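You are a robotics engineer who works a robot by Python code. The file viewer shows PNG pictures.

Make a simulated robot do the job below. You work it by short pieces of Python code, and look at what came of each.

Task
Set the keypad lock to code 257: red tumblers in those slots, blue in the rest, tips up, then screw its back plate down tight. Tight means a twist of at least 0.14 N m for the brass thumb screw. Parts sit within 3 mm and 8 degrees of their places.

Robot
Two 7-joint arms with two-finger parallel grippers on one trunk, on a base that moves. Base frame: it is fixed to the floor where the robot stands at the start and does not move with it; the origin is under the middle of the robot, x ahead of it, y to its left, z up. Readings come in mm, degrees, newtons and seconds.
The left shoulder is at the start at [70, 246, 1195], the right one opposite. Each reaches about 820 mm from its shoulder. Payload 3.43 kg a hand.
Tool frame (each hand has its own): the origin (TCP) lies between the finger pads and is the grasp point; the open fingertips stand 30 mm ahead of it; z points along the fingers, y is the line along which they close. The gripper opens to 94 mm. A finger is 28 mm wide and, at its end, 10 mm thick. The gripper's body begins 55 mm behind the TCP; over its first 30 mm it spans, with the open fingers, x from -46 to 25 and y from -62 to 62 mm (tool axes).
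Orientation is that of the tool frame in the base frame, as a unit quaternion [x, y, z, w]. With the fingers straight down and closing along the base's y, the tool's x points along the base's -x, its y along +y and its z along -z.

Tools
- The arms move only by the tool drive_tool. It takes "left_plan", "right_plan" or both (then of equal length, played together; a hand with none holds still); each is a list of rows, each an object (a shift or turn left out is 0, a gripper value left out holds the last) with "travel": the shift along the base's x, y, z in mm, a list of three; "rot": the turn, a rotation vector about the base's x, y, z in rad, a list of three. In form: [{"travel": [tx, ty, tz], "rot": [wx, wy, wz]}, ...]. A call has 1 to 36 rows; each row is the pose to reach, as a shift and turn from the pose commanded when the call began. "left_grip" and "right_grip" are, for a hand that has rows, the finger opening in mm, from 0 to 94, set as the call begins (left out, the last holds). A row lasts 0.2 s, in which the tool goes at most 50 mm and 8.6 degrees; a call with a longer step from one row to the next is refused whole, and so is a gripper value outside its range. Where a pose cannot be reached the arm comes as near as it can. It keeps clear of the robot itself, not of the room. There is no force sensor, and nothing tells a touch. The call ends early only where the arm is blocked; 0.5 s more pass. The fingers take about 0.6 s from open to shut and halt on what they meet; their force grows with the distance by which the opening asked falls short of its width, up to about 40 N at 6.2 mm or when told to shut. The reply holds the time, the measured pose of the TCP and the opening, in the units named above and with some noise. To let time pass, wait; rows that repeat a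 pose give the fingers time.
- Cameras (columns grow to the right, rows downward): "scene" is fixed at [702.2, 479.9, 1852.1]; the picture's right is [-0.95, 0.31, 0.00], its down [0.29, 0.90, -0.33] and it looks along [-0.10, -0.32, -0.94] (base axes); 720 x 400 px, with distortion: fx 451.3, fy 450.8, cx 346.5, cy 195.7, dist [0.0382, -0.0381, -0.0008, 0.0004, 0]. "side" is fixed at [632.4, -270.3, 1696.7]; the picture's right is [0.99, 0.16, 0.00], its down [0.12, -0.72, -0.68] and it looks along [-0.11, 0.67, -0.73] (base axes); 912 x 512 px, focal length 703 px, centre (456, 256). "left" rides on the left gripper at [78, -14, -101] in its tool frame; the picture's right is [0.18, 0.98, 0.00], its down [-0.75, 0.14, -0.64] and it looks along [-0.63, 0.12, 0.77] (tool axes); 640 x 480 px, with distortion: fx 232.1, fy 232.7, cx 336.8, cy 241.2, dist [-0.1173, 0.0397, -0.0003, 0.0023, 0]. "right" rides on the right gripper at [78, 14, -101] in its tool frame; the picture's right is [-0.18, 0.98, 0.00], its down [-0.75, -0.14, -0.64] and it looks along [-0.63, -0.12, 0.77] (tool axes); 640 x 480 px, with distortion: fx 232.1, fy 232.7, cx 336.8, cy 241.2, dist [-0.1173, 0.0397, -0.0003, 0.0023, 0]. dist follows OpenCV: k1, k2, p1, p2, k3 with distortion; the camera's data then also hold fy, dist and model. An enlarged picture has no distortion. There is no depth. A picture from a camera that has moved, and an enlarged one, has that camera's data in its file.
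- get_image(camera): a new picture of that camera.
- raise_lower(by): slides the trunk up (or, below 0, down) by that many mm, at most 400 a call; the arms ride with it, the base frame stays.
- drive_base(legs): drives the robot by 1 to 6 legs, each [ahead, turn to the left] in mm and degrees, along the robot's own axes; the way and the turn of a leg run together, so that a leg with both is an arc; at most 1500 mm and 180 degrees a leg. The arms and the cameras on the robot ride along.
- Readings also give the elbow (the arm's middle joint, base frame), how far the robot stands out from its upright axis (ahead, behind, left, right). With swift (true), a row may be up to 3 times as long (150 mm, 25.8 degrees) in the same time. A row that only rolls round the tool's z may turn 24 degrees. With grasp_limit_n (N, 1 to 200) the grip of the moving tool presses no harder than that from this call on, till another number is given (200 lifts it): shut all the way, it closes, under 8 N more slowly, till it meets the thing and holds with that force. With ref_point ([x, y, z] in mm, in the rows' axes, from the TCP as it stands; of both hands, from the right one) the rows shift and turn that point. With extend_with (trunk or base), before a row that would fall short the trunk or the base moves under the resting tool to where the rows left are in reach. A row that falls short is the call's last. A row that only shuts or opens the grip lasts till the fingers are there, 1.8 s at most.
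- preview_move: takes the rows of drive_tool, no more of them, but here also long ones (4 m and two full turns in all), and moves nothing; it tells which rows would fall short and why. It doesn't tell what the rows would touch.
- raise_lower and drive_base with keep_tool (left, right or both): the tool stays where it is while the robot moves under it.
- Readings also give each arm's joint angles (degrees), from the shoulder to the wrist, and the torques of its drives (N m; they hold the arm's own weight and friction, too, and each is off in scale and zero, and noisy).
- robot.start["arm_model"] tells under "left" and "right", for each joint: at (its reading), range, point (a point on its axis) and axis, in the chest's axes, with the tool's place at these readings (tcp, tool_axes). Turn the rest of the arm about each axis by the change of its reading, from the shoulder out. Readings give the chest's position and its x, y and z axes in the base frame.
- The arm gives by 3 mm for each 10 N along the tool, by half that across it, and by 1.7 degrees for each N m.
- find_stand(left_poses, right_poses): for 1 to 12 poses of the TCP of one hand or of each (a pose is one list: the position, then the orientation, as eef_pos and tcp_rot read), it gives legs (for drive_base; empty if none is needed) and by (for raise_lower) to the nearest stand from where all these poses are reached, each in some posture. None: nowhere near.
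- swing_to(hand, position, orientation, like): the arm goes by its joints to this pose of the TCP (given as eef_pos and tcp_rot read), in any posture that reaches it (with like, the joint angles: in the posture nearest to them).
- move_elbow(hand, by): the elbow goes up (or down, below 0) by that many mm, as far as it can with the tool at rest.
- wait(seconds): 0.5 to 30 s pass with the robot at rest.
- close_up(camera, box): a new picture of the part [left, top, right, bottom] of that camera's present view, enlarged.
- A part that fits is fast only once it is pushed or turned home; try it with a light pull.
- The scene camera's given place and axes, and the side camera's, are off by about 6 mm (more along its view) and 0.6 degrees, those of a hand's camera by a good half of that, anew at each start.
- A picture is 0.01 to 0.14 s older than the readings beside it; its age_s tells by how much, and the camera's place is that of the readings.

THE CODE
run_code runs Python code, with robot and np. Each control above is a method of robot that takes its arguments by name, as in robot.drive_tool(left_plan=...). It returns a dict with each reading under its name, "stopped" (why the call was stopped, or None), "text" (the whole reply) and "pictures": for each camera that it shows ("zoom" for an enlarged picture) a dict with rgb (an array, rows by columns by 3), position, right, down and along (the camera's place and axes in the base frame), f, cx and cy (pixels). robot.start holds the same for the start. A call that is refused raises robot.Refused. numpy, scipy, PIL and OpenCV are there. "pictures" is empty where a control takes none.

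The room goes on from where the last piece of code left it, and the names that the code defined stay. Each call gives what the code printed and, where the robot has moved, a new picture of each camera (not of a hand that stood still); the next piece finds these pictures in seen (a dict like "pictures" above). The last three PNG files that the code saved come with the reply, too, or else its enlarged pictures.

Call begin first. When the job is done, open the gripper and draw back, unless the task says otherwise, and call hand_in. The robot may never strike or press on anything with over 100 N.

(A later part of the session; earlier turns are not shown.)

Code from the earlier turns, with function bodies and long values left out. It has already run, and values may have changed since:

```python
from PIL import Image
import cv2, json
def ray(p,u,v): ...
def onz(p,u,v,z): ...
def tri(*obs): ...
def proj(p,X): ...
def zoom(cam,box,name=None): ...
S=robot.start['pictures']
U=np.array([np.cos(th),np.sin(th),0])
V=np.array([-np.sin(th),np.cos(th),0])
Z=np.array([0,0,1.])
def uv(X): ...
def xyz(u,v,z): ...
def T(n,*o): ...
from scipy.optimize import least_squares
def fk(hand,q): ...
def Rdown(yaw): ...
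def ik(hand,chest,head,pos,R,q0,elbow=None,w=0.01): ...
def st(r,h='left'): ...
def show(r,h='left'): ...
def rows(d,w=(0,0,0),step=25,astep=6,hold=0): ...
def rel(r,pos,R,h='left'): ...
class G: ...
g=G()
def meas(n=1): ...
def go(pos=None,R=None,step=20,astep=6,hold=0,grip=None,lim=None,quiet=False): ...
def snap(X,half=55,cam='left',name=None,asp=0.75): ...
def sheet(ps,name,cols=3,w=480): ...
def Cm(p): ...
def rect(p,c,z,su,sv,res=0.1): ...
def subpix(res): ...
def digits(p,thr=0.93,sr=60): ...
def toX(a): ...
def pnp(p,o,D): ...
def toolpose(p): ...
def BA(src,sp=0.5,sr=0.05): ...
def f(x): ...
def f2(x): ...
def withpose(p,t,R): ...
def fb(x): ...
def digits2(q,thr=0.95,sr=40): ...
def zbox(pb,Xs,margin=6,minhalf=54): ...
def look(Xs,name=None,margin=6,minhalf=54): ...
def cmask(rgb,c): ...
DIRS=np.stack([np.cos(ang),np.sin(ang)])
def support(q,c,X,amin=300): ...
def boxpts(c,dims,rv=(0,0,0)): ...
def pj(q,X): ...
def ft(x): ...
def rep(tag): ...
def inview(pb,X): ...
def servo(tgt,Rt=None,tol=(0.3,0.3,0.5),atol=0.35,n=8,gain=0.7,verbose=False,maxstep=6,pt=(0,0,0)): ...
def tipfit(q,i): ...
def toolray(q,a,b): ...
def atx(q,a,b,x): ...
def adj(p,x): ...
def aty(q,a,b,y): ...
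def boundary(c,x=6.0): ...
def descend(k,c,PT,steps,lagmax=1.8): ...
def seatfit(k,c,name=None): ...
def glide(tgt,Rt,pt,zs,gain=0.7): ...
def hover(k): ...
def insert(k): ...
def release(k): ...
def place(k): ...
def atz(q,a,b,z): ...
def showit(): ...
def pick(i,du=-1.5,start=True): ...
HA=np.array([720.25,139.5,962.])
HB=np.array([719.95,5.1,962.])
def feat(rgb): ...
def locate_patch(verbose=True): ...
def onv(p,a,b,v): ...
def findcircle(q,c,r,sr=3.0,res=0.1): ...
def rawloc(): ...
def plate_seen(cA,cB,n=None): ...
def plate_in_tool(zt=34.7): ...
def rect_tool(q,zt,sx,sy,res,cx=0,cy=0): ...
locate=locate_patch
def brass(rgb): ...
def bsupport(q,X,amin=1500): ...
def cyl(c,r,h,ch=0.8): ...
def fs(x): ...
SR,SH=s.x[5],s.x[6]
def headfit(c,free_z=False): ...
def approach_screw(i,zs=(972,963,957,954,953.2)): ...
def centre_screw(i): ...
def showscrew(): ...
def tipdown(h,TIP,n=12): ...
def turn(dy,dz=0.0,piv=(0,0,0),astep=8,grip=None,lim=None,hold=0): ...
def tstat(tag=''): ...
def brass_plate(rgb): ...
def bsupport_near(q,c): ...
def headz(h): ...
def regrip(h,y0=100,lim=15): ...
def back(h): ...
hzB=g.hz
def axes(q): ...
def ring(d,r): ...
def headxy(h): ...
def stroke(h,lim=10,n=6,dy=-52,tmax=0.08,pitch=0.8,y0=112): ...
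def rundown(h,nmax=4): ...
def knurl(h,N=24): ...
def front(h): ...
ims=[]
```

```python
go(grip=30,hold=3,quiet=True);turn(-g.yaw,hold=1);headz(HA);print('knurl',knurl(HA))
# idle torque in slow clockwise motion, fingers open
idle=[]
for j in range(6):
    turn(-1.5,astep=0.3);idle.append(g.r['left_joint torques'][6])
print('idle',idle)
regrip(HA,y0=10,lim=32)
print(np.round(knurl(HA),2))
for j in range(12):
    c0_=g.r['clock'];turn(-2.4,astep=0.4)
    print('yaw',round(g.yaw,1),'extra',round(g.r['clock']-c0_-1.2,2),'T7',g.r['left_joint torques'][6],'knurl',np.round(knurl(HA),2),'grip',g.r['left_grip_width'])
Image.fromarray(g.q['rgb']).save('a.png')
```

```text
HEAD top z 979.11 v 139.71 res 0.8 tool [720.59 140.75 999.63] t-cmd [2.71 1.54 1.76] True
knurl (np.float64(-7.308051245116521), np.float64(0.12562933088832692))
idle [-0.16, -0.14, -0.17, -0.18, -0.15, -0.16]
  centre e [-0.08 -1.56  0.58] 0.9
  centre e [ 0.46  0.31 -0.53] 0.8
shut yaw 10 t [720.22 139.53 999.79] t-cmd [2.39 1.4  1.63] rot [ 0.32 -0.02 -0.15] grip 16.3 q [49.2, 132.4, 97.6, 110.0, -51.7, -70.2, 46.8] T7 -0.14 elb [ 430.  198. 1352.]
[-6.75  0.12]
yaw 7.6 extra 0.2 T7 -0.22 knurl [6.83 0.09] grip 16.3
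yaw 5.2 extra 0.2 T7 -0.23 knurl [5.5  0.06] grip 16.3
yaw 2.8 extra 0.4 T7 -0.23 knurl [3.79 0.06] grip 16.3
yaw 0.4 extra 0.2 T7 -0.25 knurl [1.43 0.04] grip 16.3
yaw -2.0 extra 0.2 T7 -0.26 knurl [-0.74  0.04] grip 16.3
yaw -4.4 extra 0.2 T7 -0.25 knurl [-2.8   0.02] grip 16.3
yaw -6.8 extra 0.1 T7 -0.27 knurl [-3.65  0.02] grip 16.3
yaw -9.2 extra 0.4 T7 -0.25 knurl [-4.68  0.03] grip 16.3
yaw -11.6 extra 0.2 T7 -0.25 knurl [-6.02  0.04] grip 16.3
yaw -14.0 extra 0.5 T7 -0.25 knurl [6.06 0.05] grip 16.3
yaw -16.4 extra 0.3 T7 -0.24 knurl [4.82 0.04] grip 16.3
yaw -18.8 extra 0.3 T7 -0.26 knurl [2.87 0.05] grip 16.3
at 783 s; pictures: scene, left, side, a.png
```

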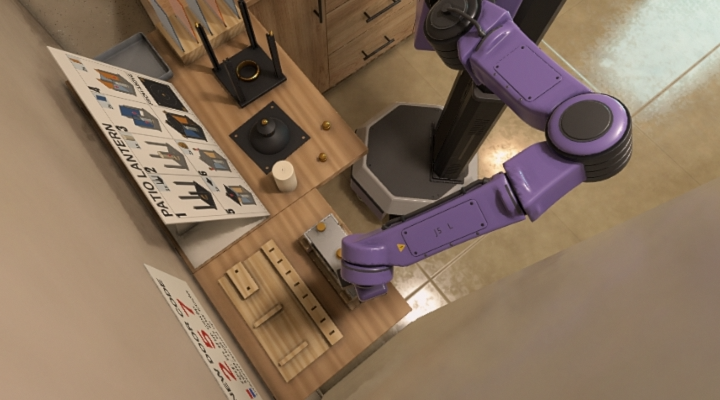

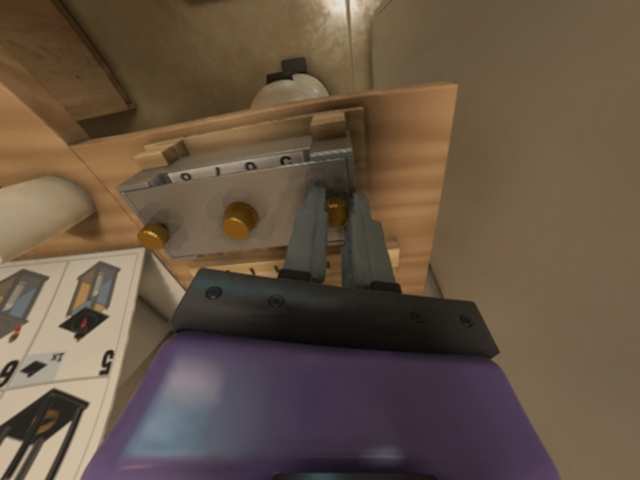

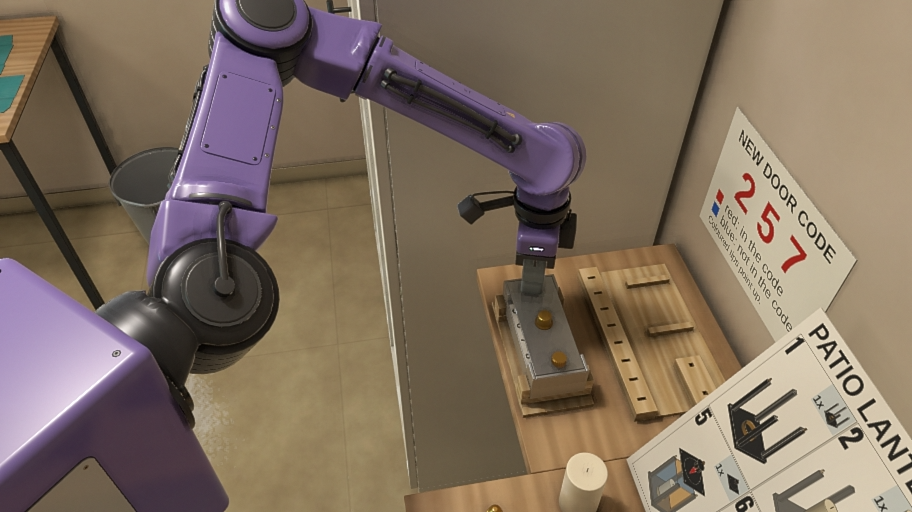

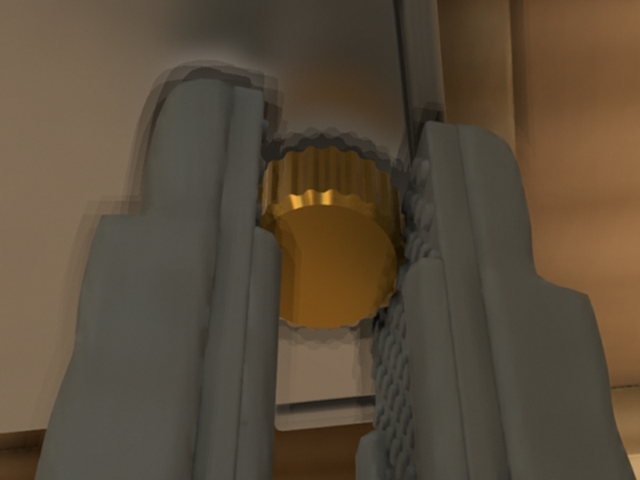

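```python
def headxy(h):
    rawloc();c=np.array([h[0],h[1],g.hz]);q=look(toX(c-[0,0,4]));s_=bsupport_near(q,c)
    s=least_squares(lambda x:(pj(q,cyl([x[0],x[1],g.hz],SR+0.1,SH))@DIRS).max(0)-s_,c[:2],loss='soft_l1');g.q=q
    return np.r_[s.x,max(g.hz+g.depth,997.3)]-uv(g.t),np.abs(s.fun).mean()
g.depth=18.3
go(grip=30,hold=3,quiet=True);turn(-g.yaw,hold=1);headz(HA);print('knurl',knurl(HA))
regrip(HA,y0=30,lim=200)
def tighten(h,n,dy=-4,astep=0.6,stop=-0.38):
    Ts=[]
    for j in range(n):
        c0_=g.r['clock'];turn(dy,astep=astep);Ts.append(g.r['left_joint torques'][6])
        print('yaw',round(g.yaw,1),'extra',round(g.r['clock']-c0_-0.2*np.ceil(abs(dy)/astep),2),'T7',Ts[-1],'knurl',np.round(knurl(h),2),'grip',g.r['left_grip_width'])
        if len(Ts)>1 and np.mean(Ts[-2:])<stop: break
    return Ts
print(np.round(knurl(HA),2));Ts=tighten(HA,16)
Image.fromarray(g.q['rgb']).save('a.png')
```

```text
HEAD top z 979.65 v 139.63 res 0.8 tool [ 719.29  138.88 1000.03] t-cmd [1.46 0.76 1.87] True
knurl (np.float64(0.46989738928205504), np.float64(0.12183819403310764))
  centre e [-1.09  0.71 -1.35] 1.1
  centre e [ 0.05  0.71 -1.53] 1.0
  centre e [ 0.13  0.78 -0.62] 1.0
  centre e [ 0.29 -0.32 -0.51] 0.9
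shut yaw 30 t [720.29 139.93 997.75] t-cmd [3.1  0.26 1.34] rot [ 0.37  0.13 -0.38] grip 16.5 q [43.8, 132.8, 99.2, 109.8, -49.4, -66.3, 63.7] T7 -0.08 elb [ 439.  191. 1360.]
[-0.3   0.08]
yaw 26.0 extra 0.4 T7 -0.26 knurl [-2.33  0.1 ] grip 16.5
yaw 22.0 extra 0.3 T7 -0.26 knurl [-3.96  0.07] grip 16.5
yaw 18.0 extra 0.3 T7 -0.28 knurl [-6.63  0.08] grip 16.5
yaw 14.0 extra 0.3 T7 -0.24 knurl [5.19 0.11] grip 16.5
yaw 10.0 extra 0.4 T7 -0.21 knurl [3.89 0.12] grip 16.4
yaw 6.0 extra 0.5 T7 -0.2 knurl [2.08 0.14] grip 16.1
yaw 2.0 extra 0.2 T7 -0.24 knurl [0.49 0.08] grip 16.1
yaw -2.0 extra 0.4 T7 -0.27 knurl [-2.55  0.05] grip 16.1
yaw -6.0 extra 0.2 T7 -0.27 knurl [-3.54  0.02] grip 16.1
yaw -10.0 extra 0.3 T7 -0.3 knurl [-4.54  0.02] grip 16.1
yaw -14.0 extra 0.2 T7 -0.3 knurl [7.29 0.04] grip 16.1
yaw -18.0 extra 0.2 T7 -0.28 knurl [3.98 0.05] grip 16.1
yaw -22.0 extra 0.3 T7 -0.28 knurl [0.62 0.06] grip 16.2
yaw -26.0 extra 0.3 T7 -0.27 knurl [-3.15  0.07] grip 16.2
yaw -30.0 extra 0.4 T7 -0.28 knurl [-7.25  0.08] grip 16.2
yaw -34.0 extra 0.2 T7 -0.31 knurl [5.2  0.09] grip 16.2
at 817 s; pictures: scene, left, side, a.png
```

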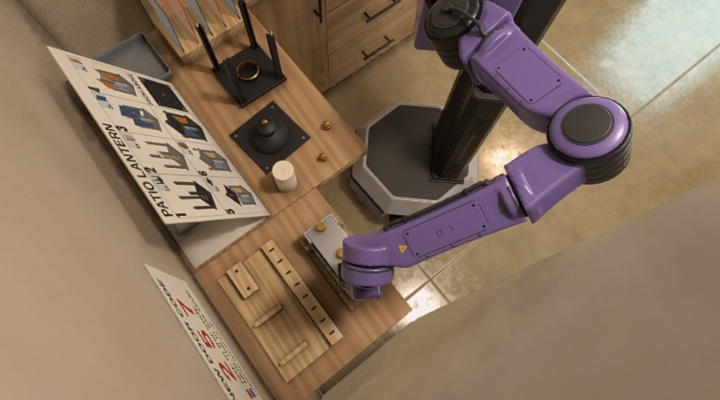

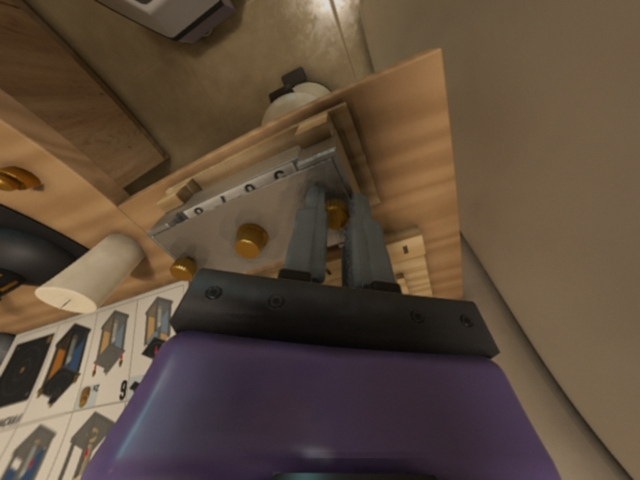

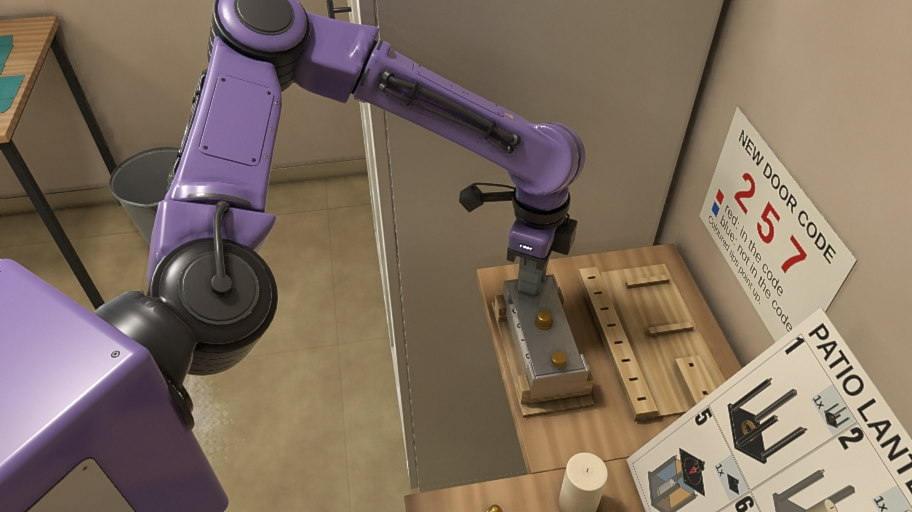

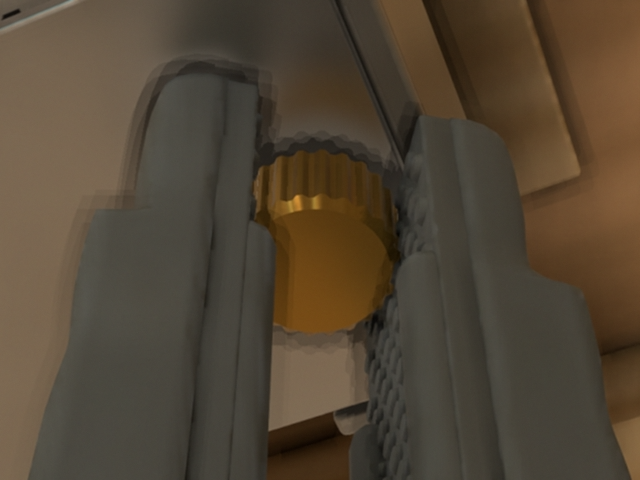

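```python
Ts=tighten(HA,20,dy=-4,astep=0.5,stop=-0.37)
Image.fromarray(g.q['rgb']).save('a.png')
```

```text
yaw -38.0 extra 0.4 T7 -0.27 knurl [0.34 0.1 ] grip 16.2
yaw -42.0 extra 0.1 T7 -0.32 knurl [-2.55  0.1 ] grip 16.1
yaw -46.0 extra 0.3 T7 -0.34 knurl [-6.39  0.12] grip 16.2
yaw -50.0 extra 0.2 T7 -0.33 knurl [4.6  0.12] grip 16.2
yaw -54.0 extra 0.5 T7 -0.31 knurl [0.98 0.14] grip 16.2
yaw -58.0 extra 0.2 T7 -0.33 knurl [-2.22  0.14] grip 16.0
yaw -62.0 extra 0.3 T7 -0.3 knurl [-5.28  0.12] grip 16.0
yaw -66.0 extra 0.3 T7 -0.3 knurl [6.32 0.1 ] grip 16.1
yaw -70.0 extra 0.1 T7 -0.29 knurl [3.77 0.05] grip 16.1
yaw -74.0 extra 0.3 T7 -0.31 knurl [4.62 0.02] grip 16.1
yaw -78.0 extra 0.3 T7 -0.28 knurl [4.96 0.06] grip 16.1
yaw -82.0 extra 0.3 T7 -0.25 knurl [3.34 0.1 ] grip 16.0
yaw -86.0 extra 0.4 T7 -0.23 knurl [1.79 0.1 ] grip 16.0
yaw -90.0 extra 0.3 T7 -0.3 knurl [0.04 0.08] grip 15.9
yaw -94.0 extra 0.9 T7 -0.18 knurl [-3.45  0.04] grip 15.9
yaw -98.0 extra 0.4 T7 -0.33 knurl [-6.1   0.02] grip 15.9
yaw -102.0 extra 0.3 T7 -0.31 knurl [-1.61  0.  ] grip 16.0
yaw -106.0 extra 0.5 T7 -0.29 knurl [-5.79  0.03] grip 16.0
yaw -110.0 extra 0.2 T7 -0.36 knurl [4.9  0.04] grip 15.9
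yaw -114.0 extra 0.3 T7 -0.36 knurl [1.49 0.08] grip 16.0
at 856 s; pictures: scene, left, side, a.png
```

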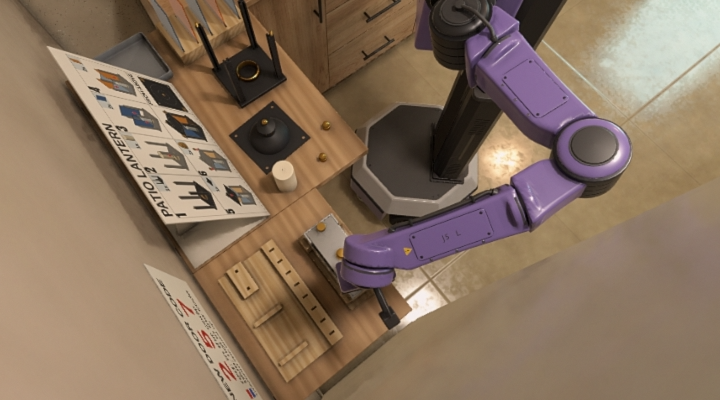

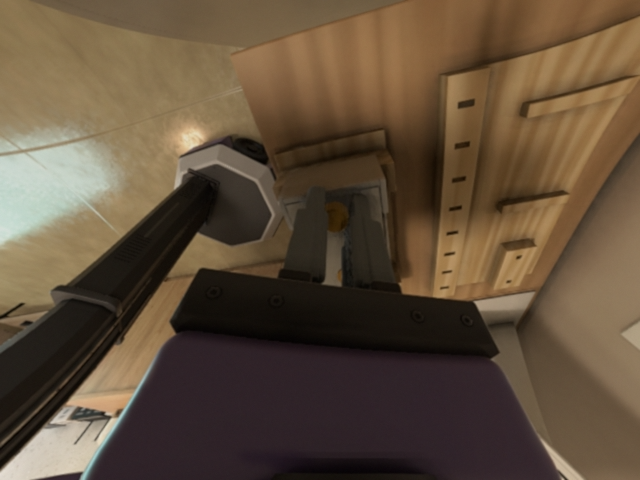

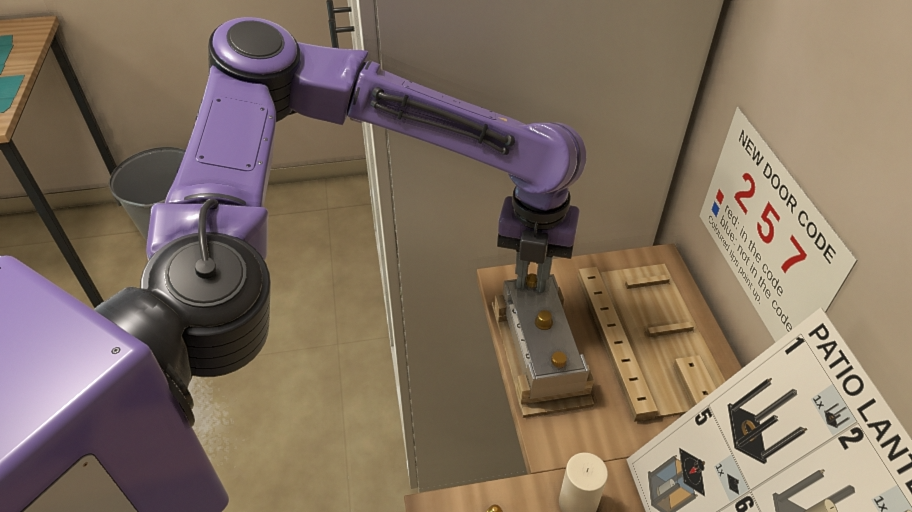

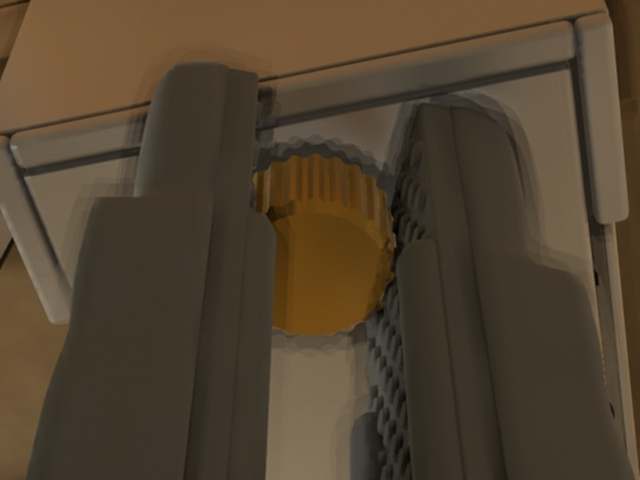

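```python
go(grip=30,hold=4,quiet=True);turn(-g.yaw/2);turn(-g.yaw,hold=1);g.hz=979.1;headz(HA);print('knurl',knurl(HA))
go(g.p+[0,0,28],step=7,quiet=True)
go(xyz(HB[0]-1.8,HB[1]-1,1026),hold=1,quiet=True)
assert glide(HB,Rdown(0),(0,0,0),[1014,1006,1001.5])
g.hz=hzB;headz(HB);g.depth=19.5
seated=rundown(HB,3);rawloc();look(g.t+g.Rt@np.array([0,0,30.]),'a.png')
```

```text
HEAD top z 979.39 v 139.66 res 0.8 tool [720.07 140.16 998.52] t-cmd [2.88 0.49 2.11] True
knurl (np.float64(-0.6034167403252599), np.float64(0.11603420873519116))
HEAD top z 981.16 v 5.39 res 1.1 tool [ 719.1     5.2  1000.53] t-cmd [1.72 0.4  0.62] True
  centre e [-1.39 -0.2  -1.13] 0.8
  centre e [-0.14 -0.39  0.93] 1.5
shut yaw 100 t [718.8    6.03 999.73] t-cmd [2.39 1.37 0.38] rot [-0.06  0.29 -0.15] grip 17.0 q [23.7, 129.1, 122.1, 120.5, -50.8, -60.0, 154.0] T7 -0.11 elb [ 492.  152. 1390.]
T7 [-0.17, -0.16, -0.19, -0.15, -0.18, -0.18]
 yaw -212 t [719.29   5.16 999.69] t-cmd [2.87 0.49 1.53] rot [-0.15 -0.12 -0.21] grip 17.2 q [75.3, 119.7, 91.4, 120.9, -62.6, -91.0, -140.7] T7 -0.18 elb [ 465.  214. 1269.]
HEAD top z 980.47 v 5.3 res 1.0 tool [719.22   5.25 999.65] t-cmd [2.81 0.59 0.69] True
  centre e [-0.21  0.26 -1.39] 0.6
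  centre e [-0.06  0.19 -0.27] 0.7
shut yaw 100 t [718.57   7.36 999.8 ] t-cmd [2.31 2.52 1.54] rot [-0.18  0.27 -0.32] grip 17.1 q [23.4, 129.4, 122.2, 120.6, -50.6, -59.5, 153.4] T7 -0.14 elb [ 494.  150. 1391.]
T7 [-0.16, -0.16, -0.18, -0.16, -0.17, -0.14]
 yaw -212 t [ 719.8     4.82 1000.25] t-cmd [ 3.53 -0.03  3.18] rot [-0.39  0.16 -0.33] grip 16.5 q [75.0, 119.9, 92.2, 120.8, -61.6, -91.4, -141.1] T7 -0.14 elb [ 464.  210. 1266.]
HEAD top z 979.87 v 5.25 res 1.1 tool [718.23   5.54 998.68] t-cmd [1.96 0.7  0.82] True
  centre e [ 0.4   0.66 -0.13] 0.8
  centre e [-0.14 -0.12 -0.83] 1.0
shut yaw 100 t [ 719.44    7.01 1000.1 ] t-cmd [2.89 1.7  2.3 ] rot [-0.16  0.42 -0.15] grip 17.1 q [24.8, 128.7, 121.5, 120.5, -51.2, -60.8, 154.4] T7 -0.12 elb [ 491.  150. 1387.]
T7 [-0.16, -0.18, -0.17, -0.16, -0.17, -0.18]
 yaw -212 t [719.56   6.37 998.31] t-cmd [3.01 1.07 1.7 ] rot [-0.5  -0.18 -0.16] grip 16.9 q [74.4, 120.2, 92.6, 121.0, -61.8, -90.7, -141.3] T7 -0.18 elb [ 463.  212. 1266.]
HEAD top z 979.13 v 5.15 res 1.1 tool [719.29   5.82 998.36] t-cmd [2.74 0.51 0.95] True
at 950 s; pictures: scene, left, side, a.png
```

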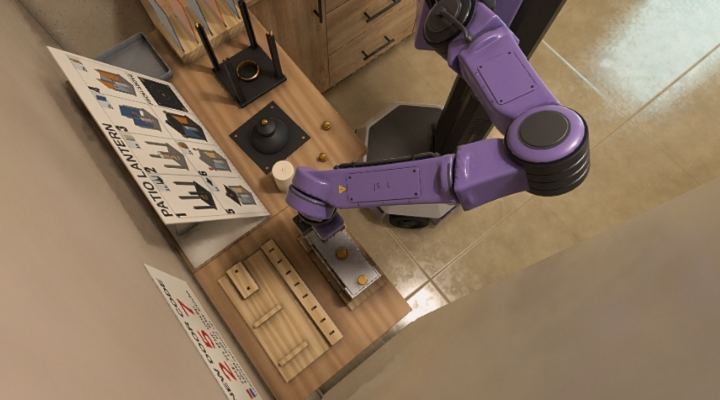

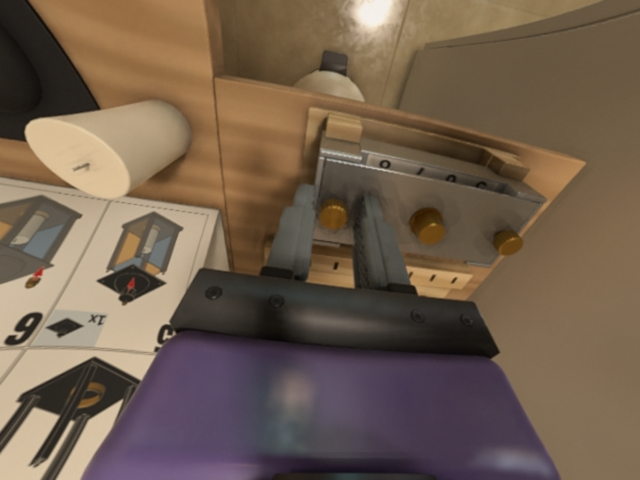

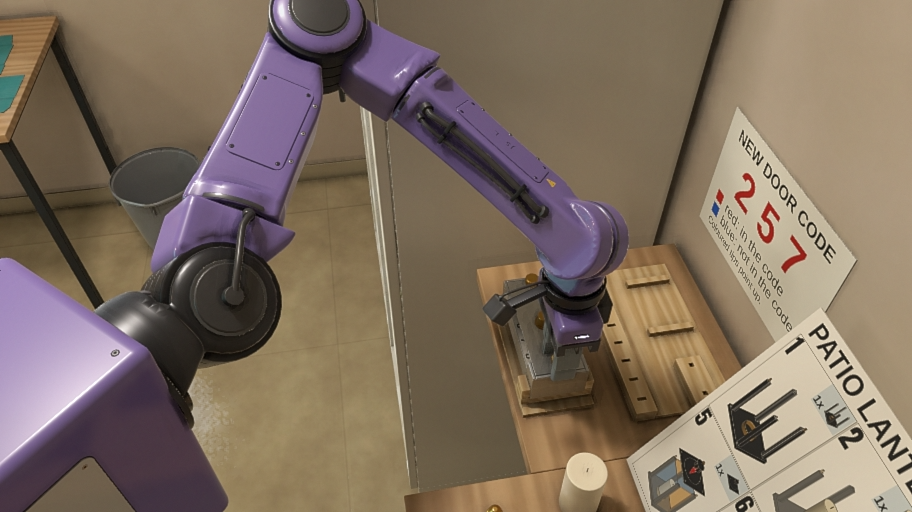

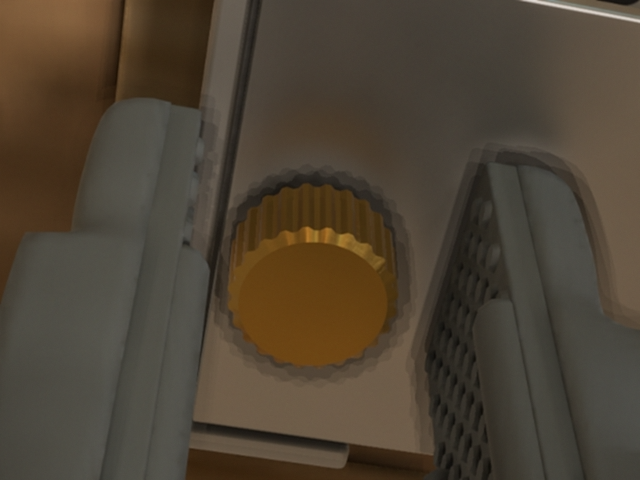

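```python
g.depth=18.3
regrip(HB,y0=100,lim=200)
Ts=tighten(HB,22,dy=-7,astep=0.6,stop=-0.33)
Image.fromarray(g.q['rgb']).save('a.png')
```

```text
centre e [ 0.18 -0.47 -0.94] 1.3
shut yaw 100 t [719.05   7.19 998.36] t-cmd [2.5  1.88 0.95] rot [-0.13  0.19 -0.03] grip 16.5 q [25.0, 128.6, 121.4, 120.6, -51.7, -60.5, 154.8] T7 -0.13 elb [ 491.  152. 1387.]
yaw 93.0 extra 0.4 T7 -0.19 knurl [-5.31  0.1 ] grip 16.5
yaw 86.0 extra 0.3 T7 -0.19 knurl [3.04 0.1 ] grip 16.5
yaw 79.0 extra 0.2 T7 -0.19 knurl [-3.53  0.09] grip 16.5
yaw 72.0 extra 0.3 T7 -0.2 knurl [4.28 0.09] grip 16.5
yaw 65.0 extra 0.3 T7 -0.2 knurl [-2.09  0.1 ] grip 16.5
yaw 58.0 extra 0.3 T7 -0.2 knurl [6.04 0.1 ] grip 16.5
yaw 51.0 extra 0.3 T7 -0.22 knurl [-0.21  0.12] grip 16.4
yaw 44.0 extra 0.2 T7 -0.21 knurl [-6.7   0.12] grip 16.4
yaw 37.0 extra 0.3 T7 -0.21 knurl [1.69 0.14] grip 16.4
yaw 30.0 extra 0.5 T7 -0.2 knurl [-2.23  0.14] grip 16.3
yaw 23.0 extra 0.3 T7 -0.22 knurl [-6.96  0.1 ] grip 16.2
yaw 16.0 extra 0.2 T7 -0.2 knurl [0.48 0.1 ] grip 16.2
yaw 9.0 extra 0.4 T7 -0.21 knurl [-5.98  0.1 ] grip 16.2
yaw 2.0 extra 0.3 T7 -0.21 knurl [2.85 0.1 ] grip 16.2
yaw -5.0 extra 0.4 T7 -0.21 knurl [-3.7   0.08] grip 16.2
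yaw -12.0 extra 0.2 T7 -0.24 knurl [5.49 0.08] grip 16.2
yaw -19.0 extra 0.2 T7 -0.24 knurl [-0.89  0.07] grip 16.2
yaw -26.0 extra 0.2 T7 -0.22 knurl [-7.46  0.07] grip 16.2
yaw -33.0 extra 0.4 T7 -0.25 knurl [1.46 0.06] grip 16.2
yaw -40.0 extra 0.4 T7 -0.25 knurl [-4.73  0.06] grip 16.2
yaw -47.0 extra 0.4 T7 -0.22 knurl [1.04 0.09] grip 16.2
yaw -54.0 extra 0.4 T7 -0.23 knurl [-6.45  0.05] grip 16.2
at 1014 s; pictures: scene, left, side, a.png
```

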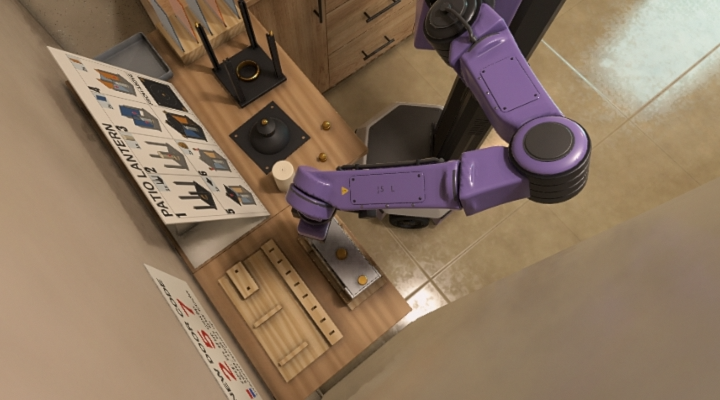

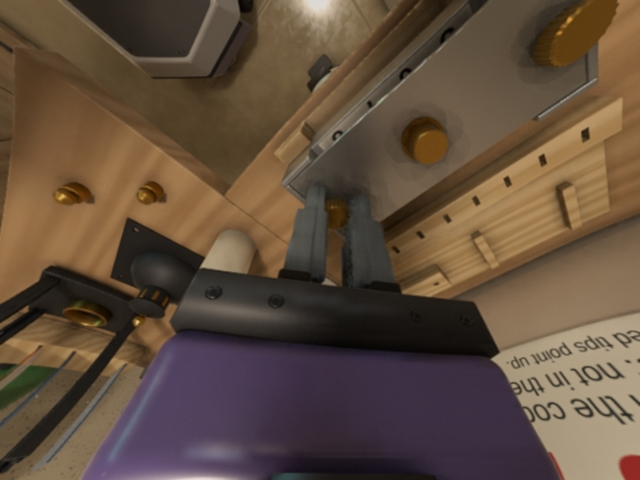

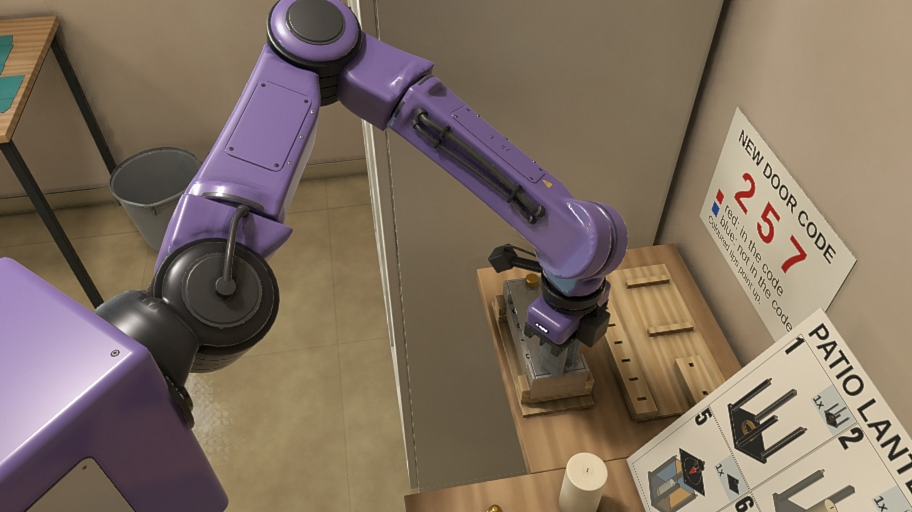

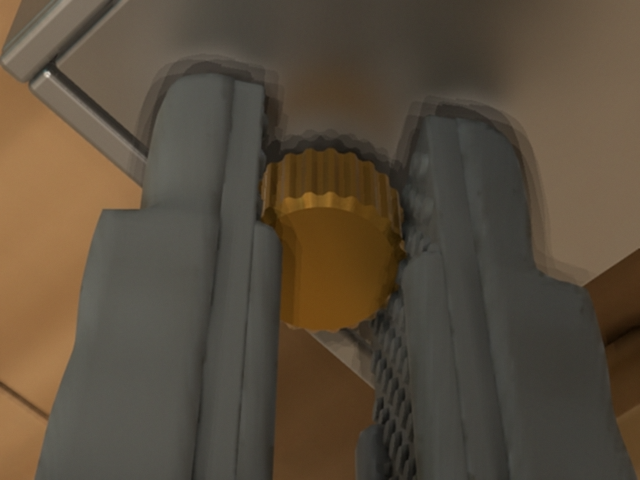

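```python
Ts=tighten(HB,26,dy=-6,astep=0.5,stop=-0.355)
Image.fromarray(g.q['rgb']).save('a.png');show(g.r)
```

```text
yaw -60.0 extra 0.3 T7 -0.24 knurl [0.84 0.01] grip 16.3
yaw -66.0 extra 0.2 T7 -0.29 knurl [1.55 0.02] grip 16.3
yaw -72.0 extra 0.4 T7 -0.22 knurl [1.06 0.03] grip 16.3
yaw -78.0 extra 0.4 T7 -0.25 knurl [5.86 0.05] grip 16.3
yaw -84.0 extra 0.2 T7 -0.31 knurl [-0.27  0.06] grip 16.3
yaw -90.0 extra 0.3 T7 -0.31 knurl [-5.48  0.1 ] grip 16.3
yaw -96.0 extra 0.5 T7 -0.26 knurl [3.52 0.1 ] grip 16.2
yaw -102.0 extra 0.3 T7 -0.28 knurl [-2.46  0.12] grip 16.3
yaw -108.0 extra 0.3 T7 -0.28 knurl [-7.24  0.13] grip 16.3
yaw -114.0 extra 0.2 T7 -0.34 knurl [2.49 0.13] grip 16.3
yaw -120.0 extra 0.3 T7 -0.31 knurl [-3.3   0.16] grip 16.3
yaw -126.0 extra 0.3 T7 -0.3 knurl [6.72 0.19] grip 16.3
yaw -132.0 extra 0.2 T7 -0.32 knurl [1.79 0.16] grip 16.4
yaw -138.0 extra 0.4 T7 -0.33 knurl [-0.83  0.11] grip 16.4
yaw -144.0 extra 0.2 T7 -0.29 knurl [-1.75  0.07] grip 16.4
yaw -150.0 extra 0.4 T7 -0.23 knurl [-3.36  0.21] grip 16.1
yaw -156.0 extra 0.3 T7 -0.25 knurl [-5.71  0.09] grip 16.0
yaw -162.0 extra 0.5 T7 -0.34 knurl [-7.11  0.07] grip 16.0
yaw -168.0 extra 0.3 T7 -0.36 knurl [4.76 0.09] grip 16.1
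yaw -174.0 extra 0.3 T7 -0.39 knurl [0.06 0.11] grip 16.1
left t 1068.6 uvz [718.88   3.75 998.5 ] rot [   0.46   -0.43 -173.48] grip 16.1 q [69.8, 120.2, 94.8, 121.1, -62.3, -87.5, -103.7] elb [ 468.  211. 1282.] stop None
at 1069 s; pictures: scene, left, side, a.png
```

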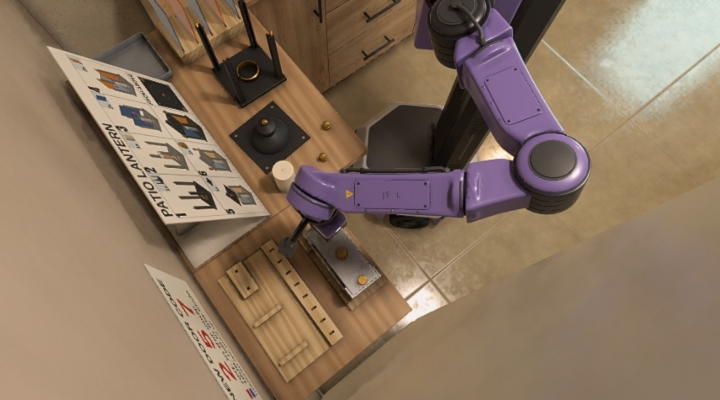

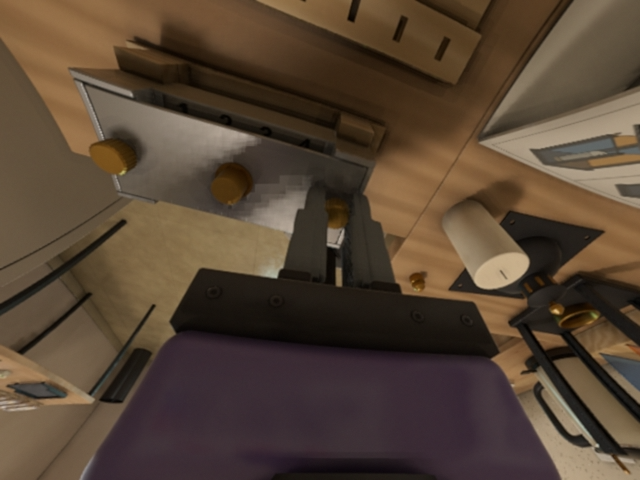

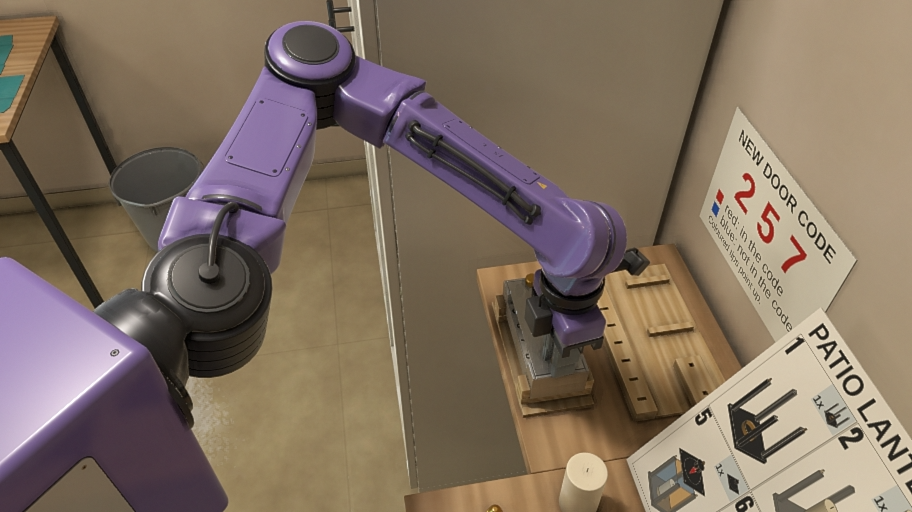

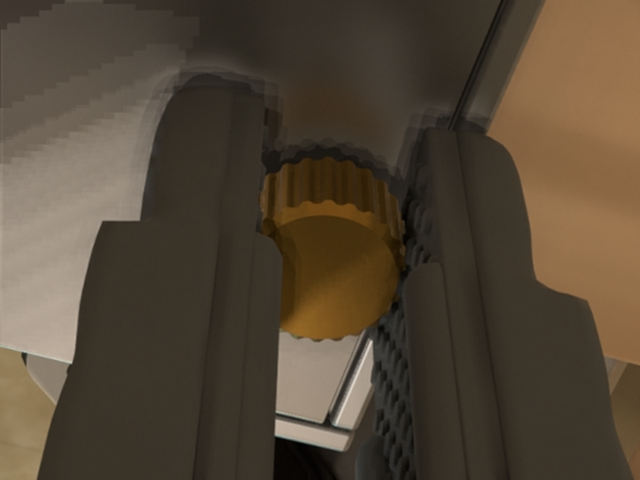

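```python
go(grip=30,hold=4,quiet=True);turn(-g.yaw/2);turn(-g.yaw,hold=1);g.hz=978.8;headz(HB)
q1=look(toX(HA+[0,0,8]))
go(g.p+[0,0,28],step=7,quiet=True)
go(xyz(HA[0]-2.2,HA[1]-1,1026),hold=1,quiet=True)
assert glide(HA,Rdown(0),(0,0,0),[1014,1005,999])
g.hz=979.1;headz(HA);q2=look(toX(HB+[0,0,8]));sheet([q1,q2],'a.png',cols=2,w=640)
regrip(HA,y0=30,lim=200);print(np.round(knurl(HA),2))
Ts=tighten(HA,10,dy=-4,astep=0.45,stop=-0.365)
```

```text
HEAD top z 979.18 v 5.21 res 0.9 tool [718.33   6.39 999.05] t-cmd [1.78 1.08 1.64] True
HEAD top z 979.05 v 139.69 res 0.9 tool [719.41 138.72 999.01] t-cmd [1.01 0.73 1.75] True
  centre e [-0.65  0.62 -0.37] 1.2
  centre e [ 0.99 -0.53 -1.63] 0.9
  centre e [-0.11  0.13 -1.14] 0.9
  centre e [-0.53 -0.07  0.44] 1.3
shut yaw 30 t [720.66 139.87 996.81] t-cmd [2.1  1.73 1.12] rot [ 0.02 -0.11 -0.24] grip 16.4 q [46.2, 132.4, 98.1, 109.8, -50.6, -67.4, 64.8] T7 -0.16 elb [ 438.  195. 1362.]
[-0.92  0.09]
yaw 26.0 extra 0.3 T7 -0.3 knurl [-0.95  0.09] grip 16.4
yaw 22.0 extra 0.5 T7 -0.27 knurl [-1.8   0.11] grip 16.4
yaw 18.0 extra 0.2 T7 -0.25 knurl [-2.7   0.15] grip 16.3
yaw 14.0 extra 0.5 T7 -0.19 knurl [-3.95  0.13] grip 16.6
yaw 10.0 extra 0.5 T7 -0.27 knurl [-5.57  0.08] grip 16.5
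yaw 6.0 extra 0.3 T7 -0.31 knurl [-4.78  0.04] grip 16.5
yaw 2.0 extra 0.3 T7 -0.35 knurl [-6.39  0.05] grip 16.5
yaw -2.0 extra 0.4 T7 -0.39 knurl [6.06 0.07] grip 16.6
at 1104 s; pictures: scene, left, side, a.png
```

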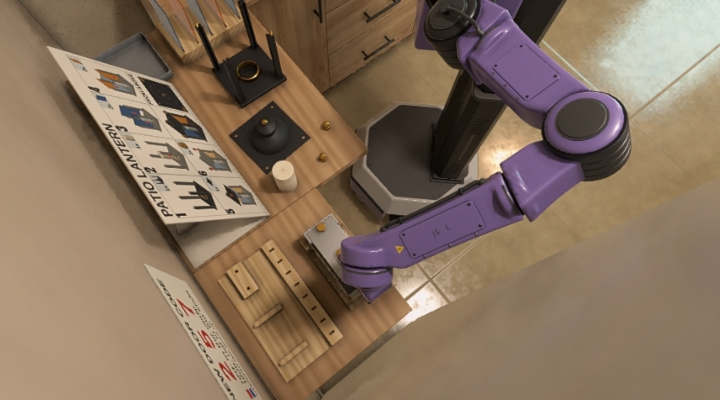

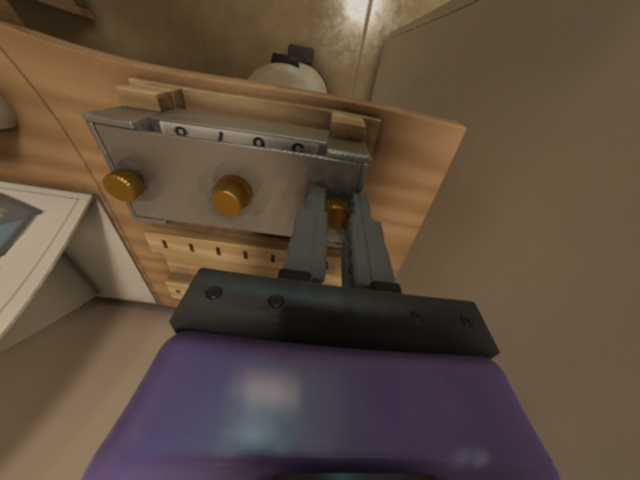

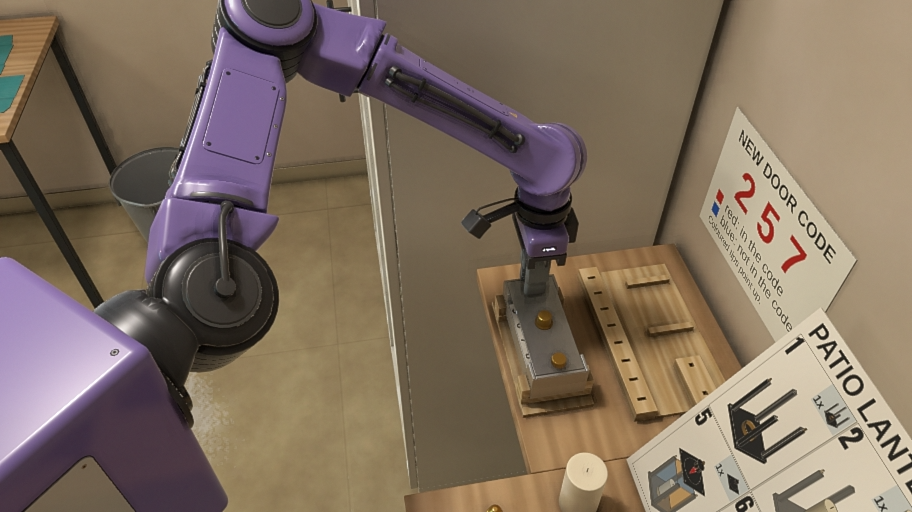

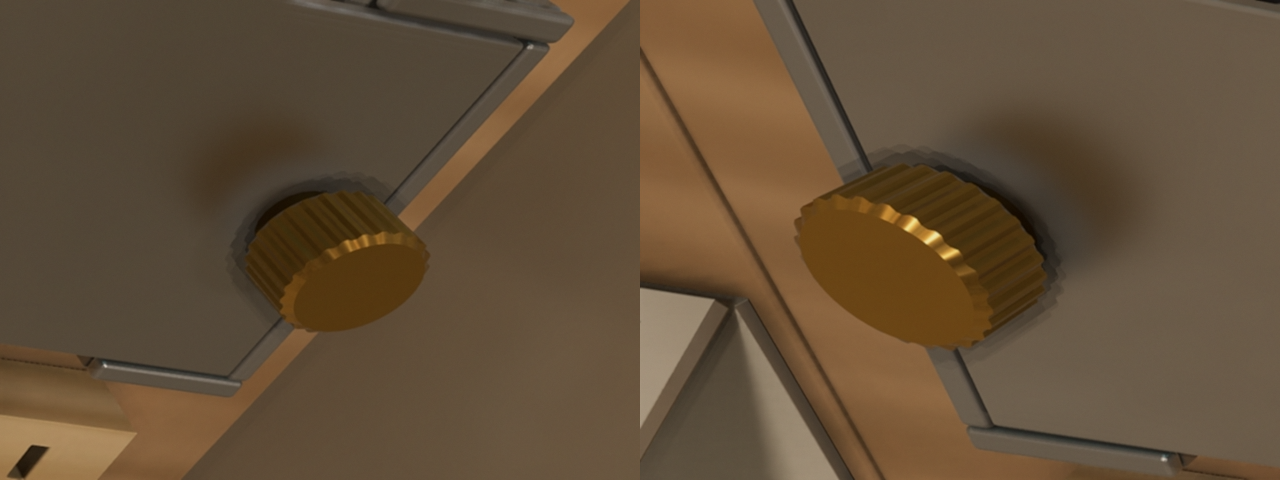

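```python
go(grip=34,hold=4,quiet=True);turn(-g.yaw,hold=1);headz(HA)
go(g.p+[0,0,30],step=7,quiet=True)
go(xyz(718,72,1040),grip=94,hold=2,quiet=True);locate()
qf=look(np.array([xyz(a,b,964) for a in (680,760) for b in (-15,160)]))
go(xyz(660,72,1045),hold=1,quiet=True);rawloc()
qg=look(np.array([xyz(a,b,960) for a in (680,730) for b in (10,135)]))
sheet([qf,qg],'a.png',cols=2,w=640)
go(xyz(690,150,1090),hold=1)
f1=zoom('side',[470,240,750,440],'b.png')
a=robot.get_image(camera='scene')['pictures']['scene']['rgb']
Image.fromarray(np.hstack([S['scene']['rgb'][:, :420],a[:, :420],np.clip(3*np.abs(a[:, :420].astype(int)-S['scene']['rgb'][:, :420]),0,255).astype(np.uint8)])).save('c.png')
```

```text
HEAD top z 978.99 v 139.74 res 0.9 tool [720.66 139.61 997.3 ] t-cmd [2.11 1.47 1.61] True
ploc [ 719.35   73.81 1041.57] rot [ 0.16  0.11 -0.05] scores [0.98, 0.99, 0.81, 0.94] res 0.7 corr [-1.16 -0.75 -0.02]
left t 1111.5 uvz [ 689.85  150.03 1091.7 ] rot [ 0.02  0.11 -0.16] grip 94.0 q [53.5, 144.8, 105.4, 114.4, -40.7, -85.7, 37.7] elb [ 368.  197. 1372.] stop None
at 1112 s; pictures: scene, left, side, a.png, b.png, c.png
```

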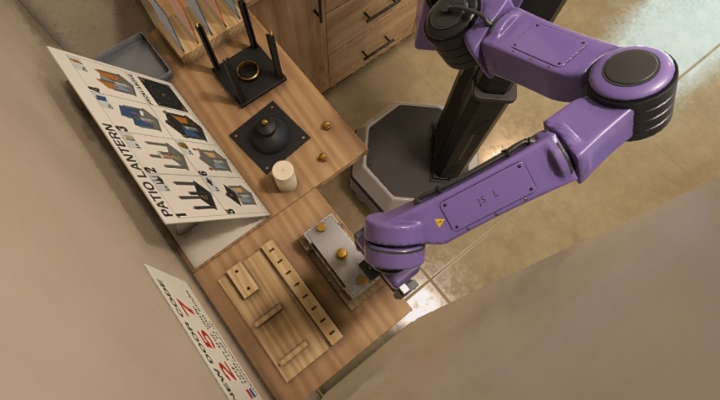

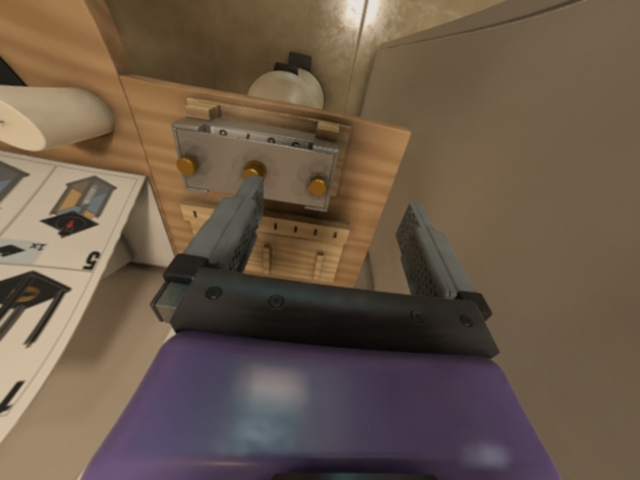

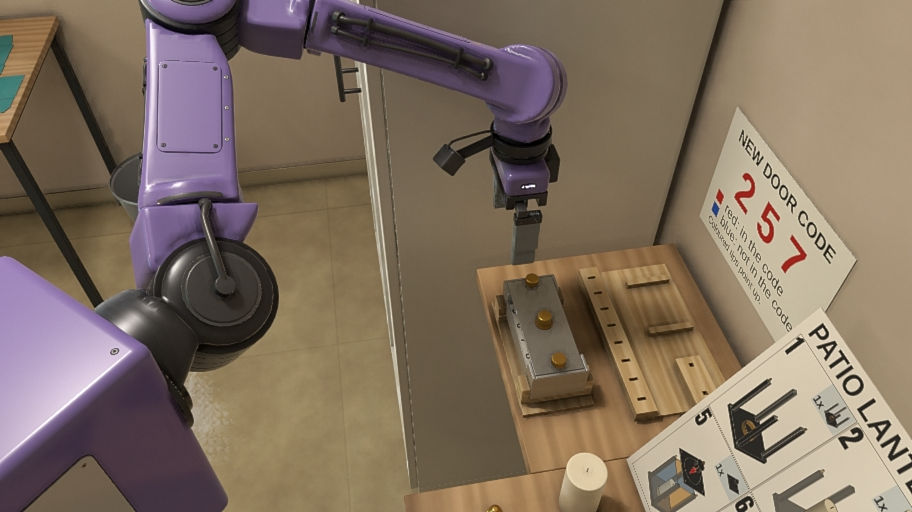

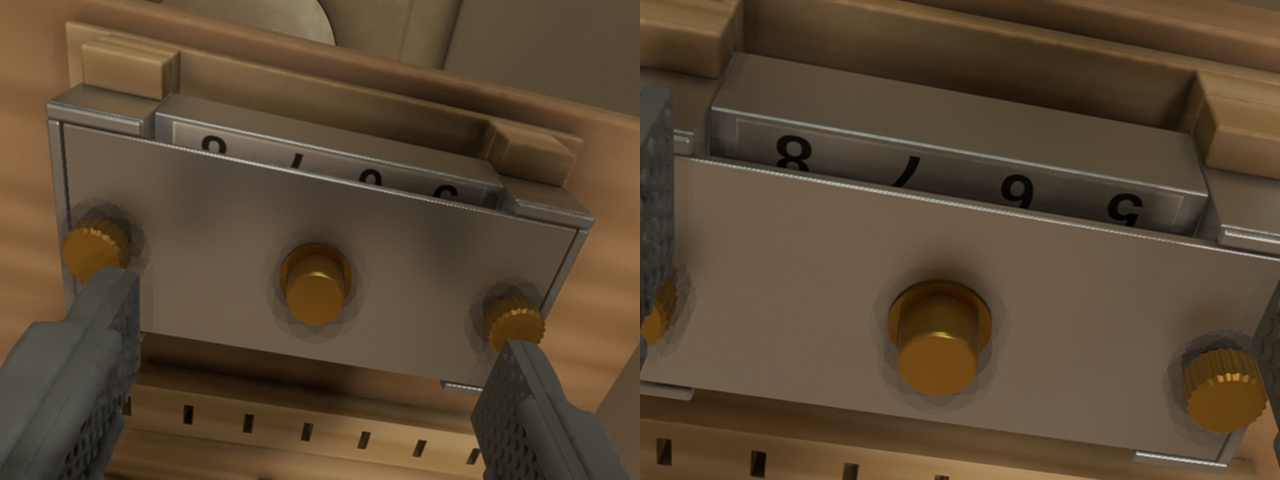

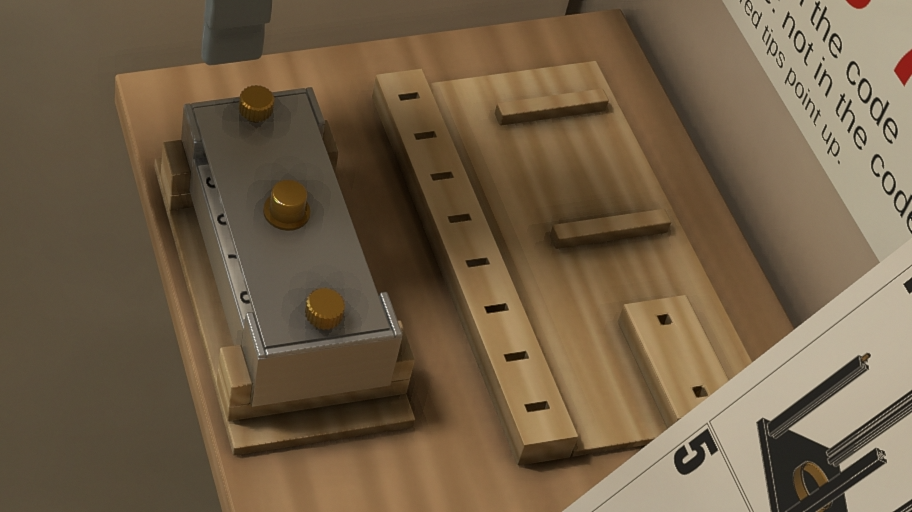

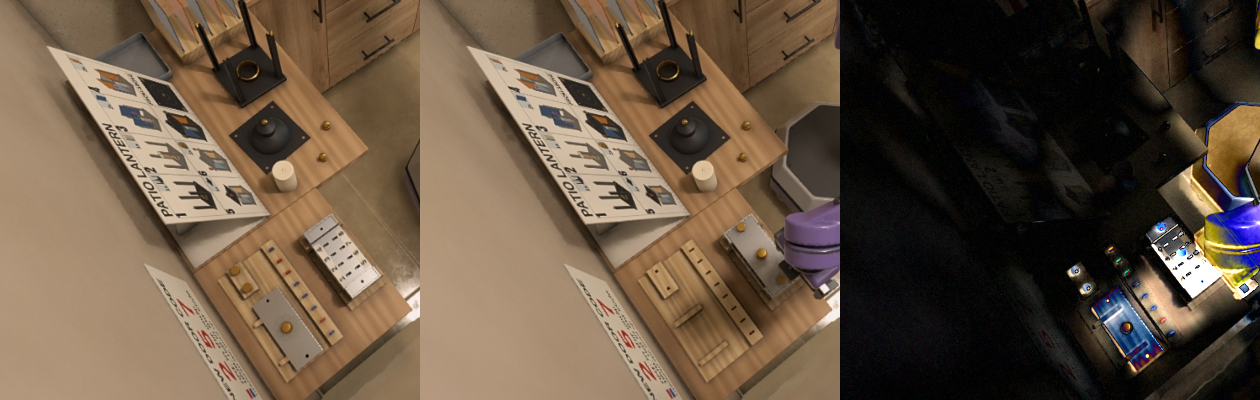

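```python
go(xyz(720,90,1160),step=12,hold=1)
```

```text
left t 1113.9 uvz [ 721.61   90.83 1162.7 ] rot [ 0.25  0.07 -0.05] grip 94.0 q [54.2, 137.2, 121.8, 111.3, -31.9, -104.0, 56.1] elb [ 405.  200. 1366.] stop None
at 1114 s; pictures: scene, left, side
```

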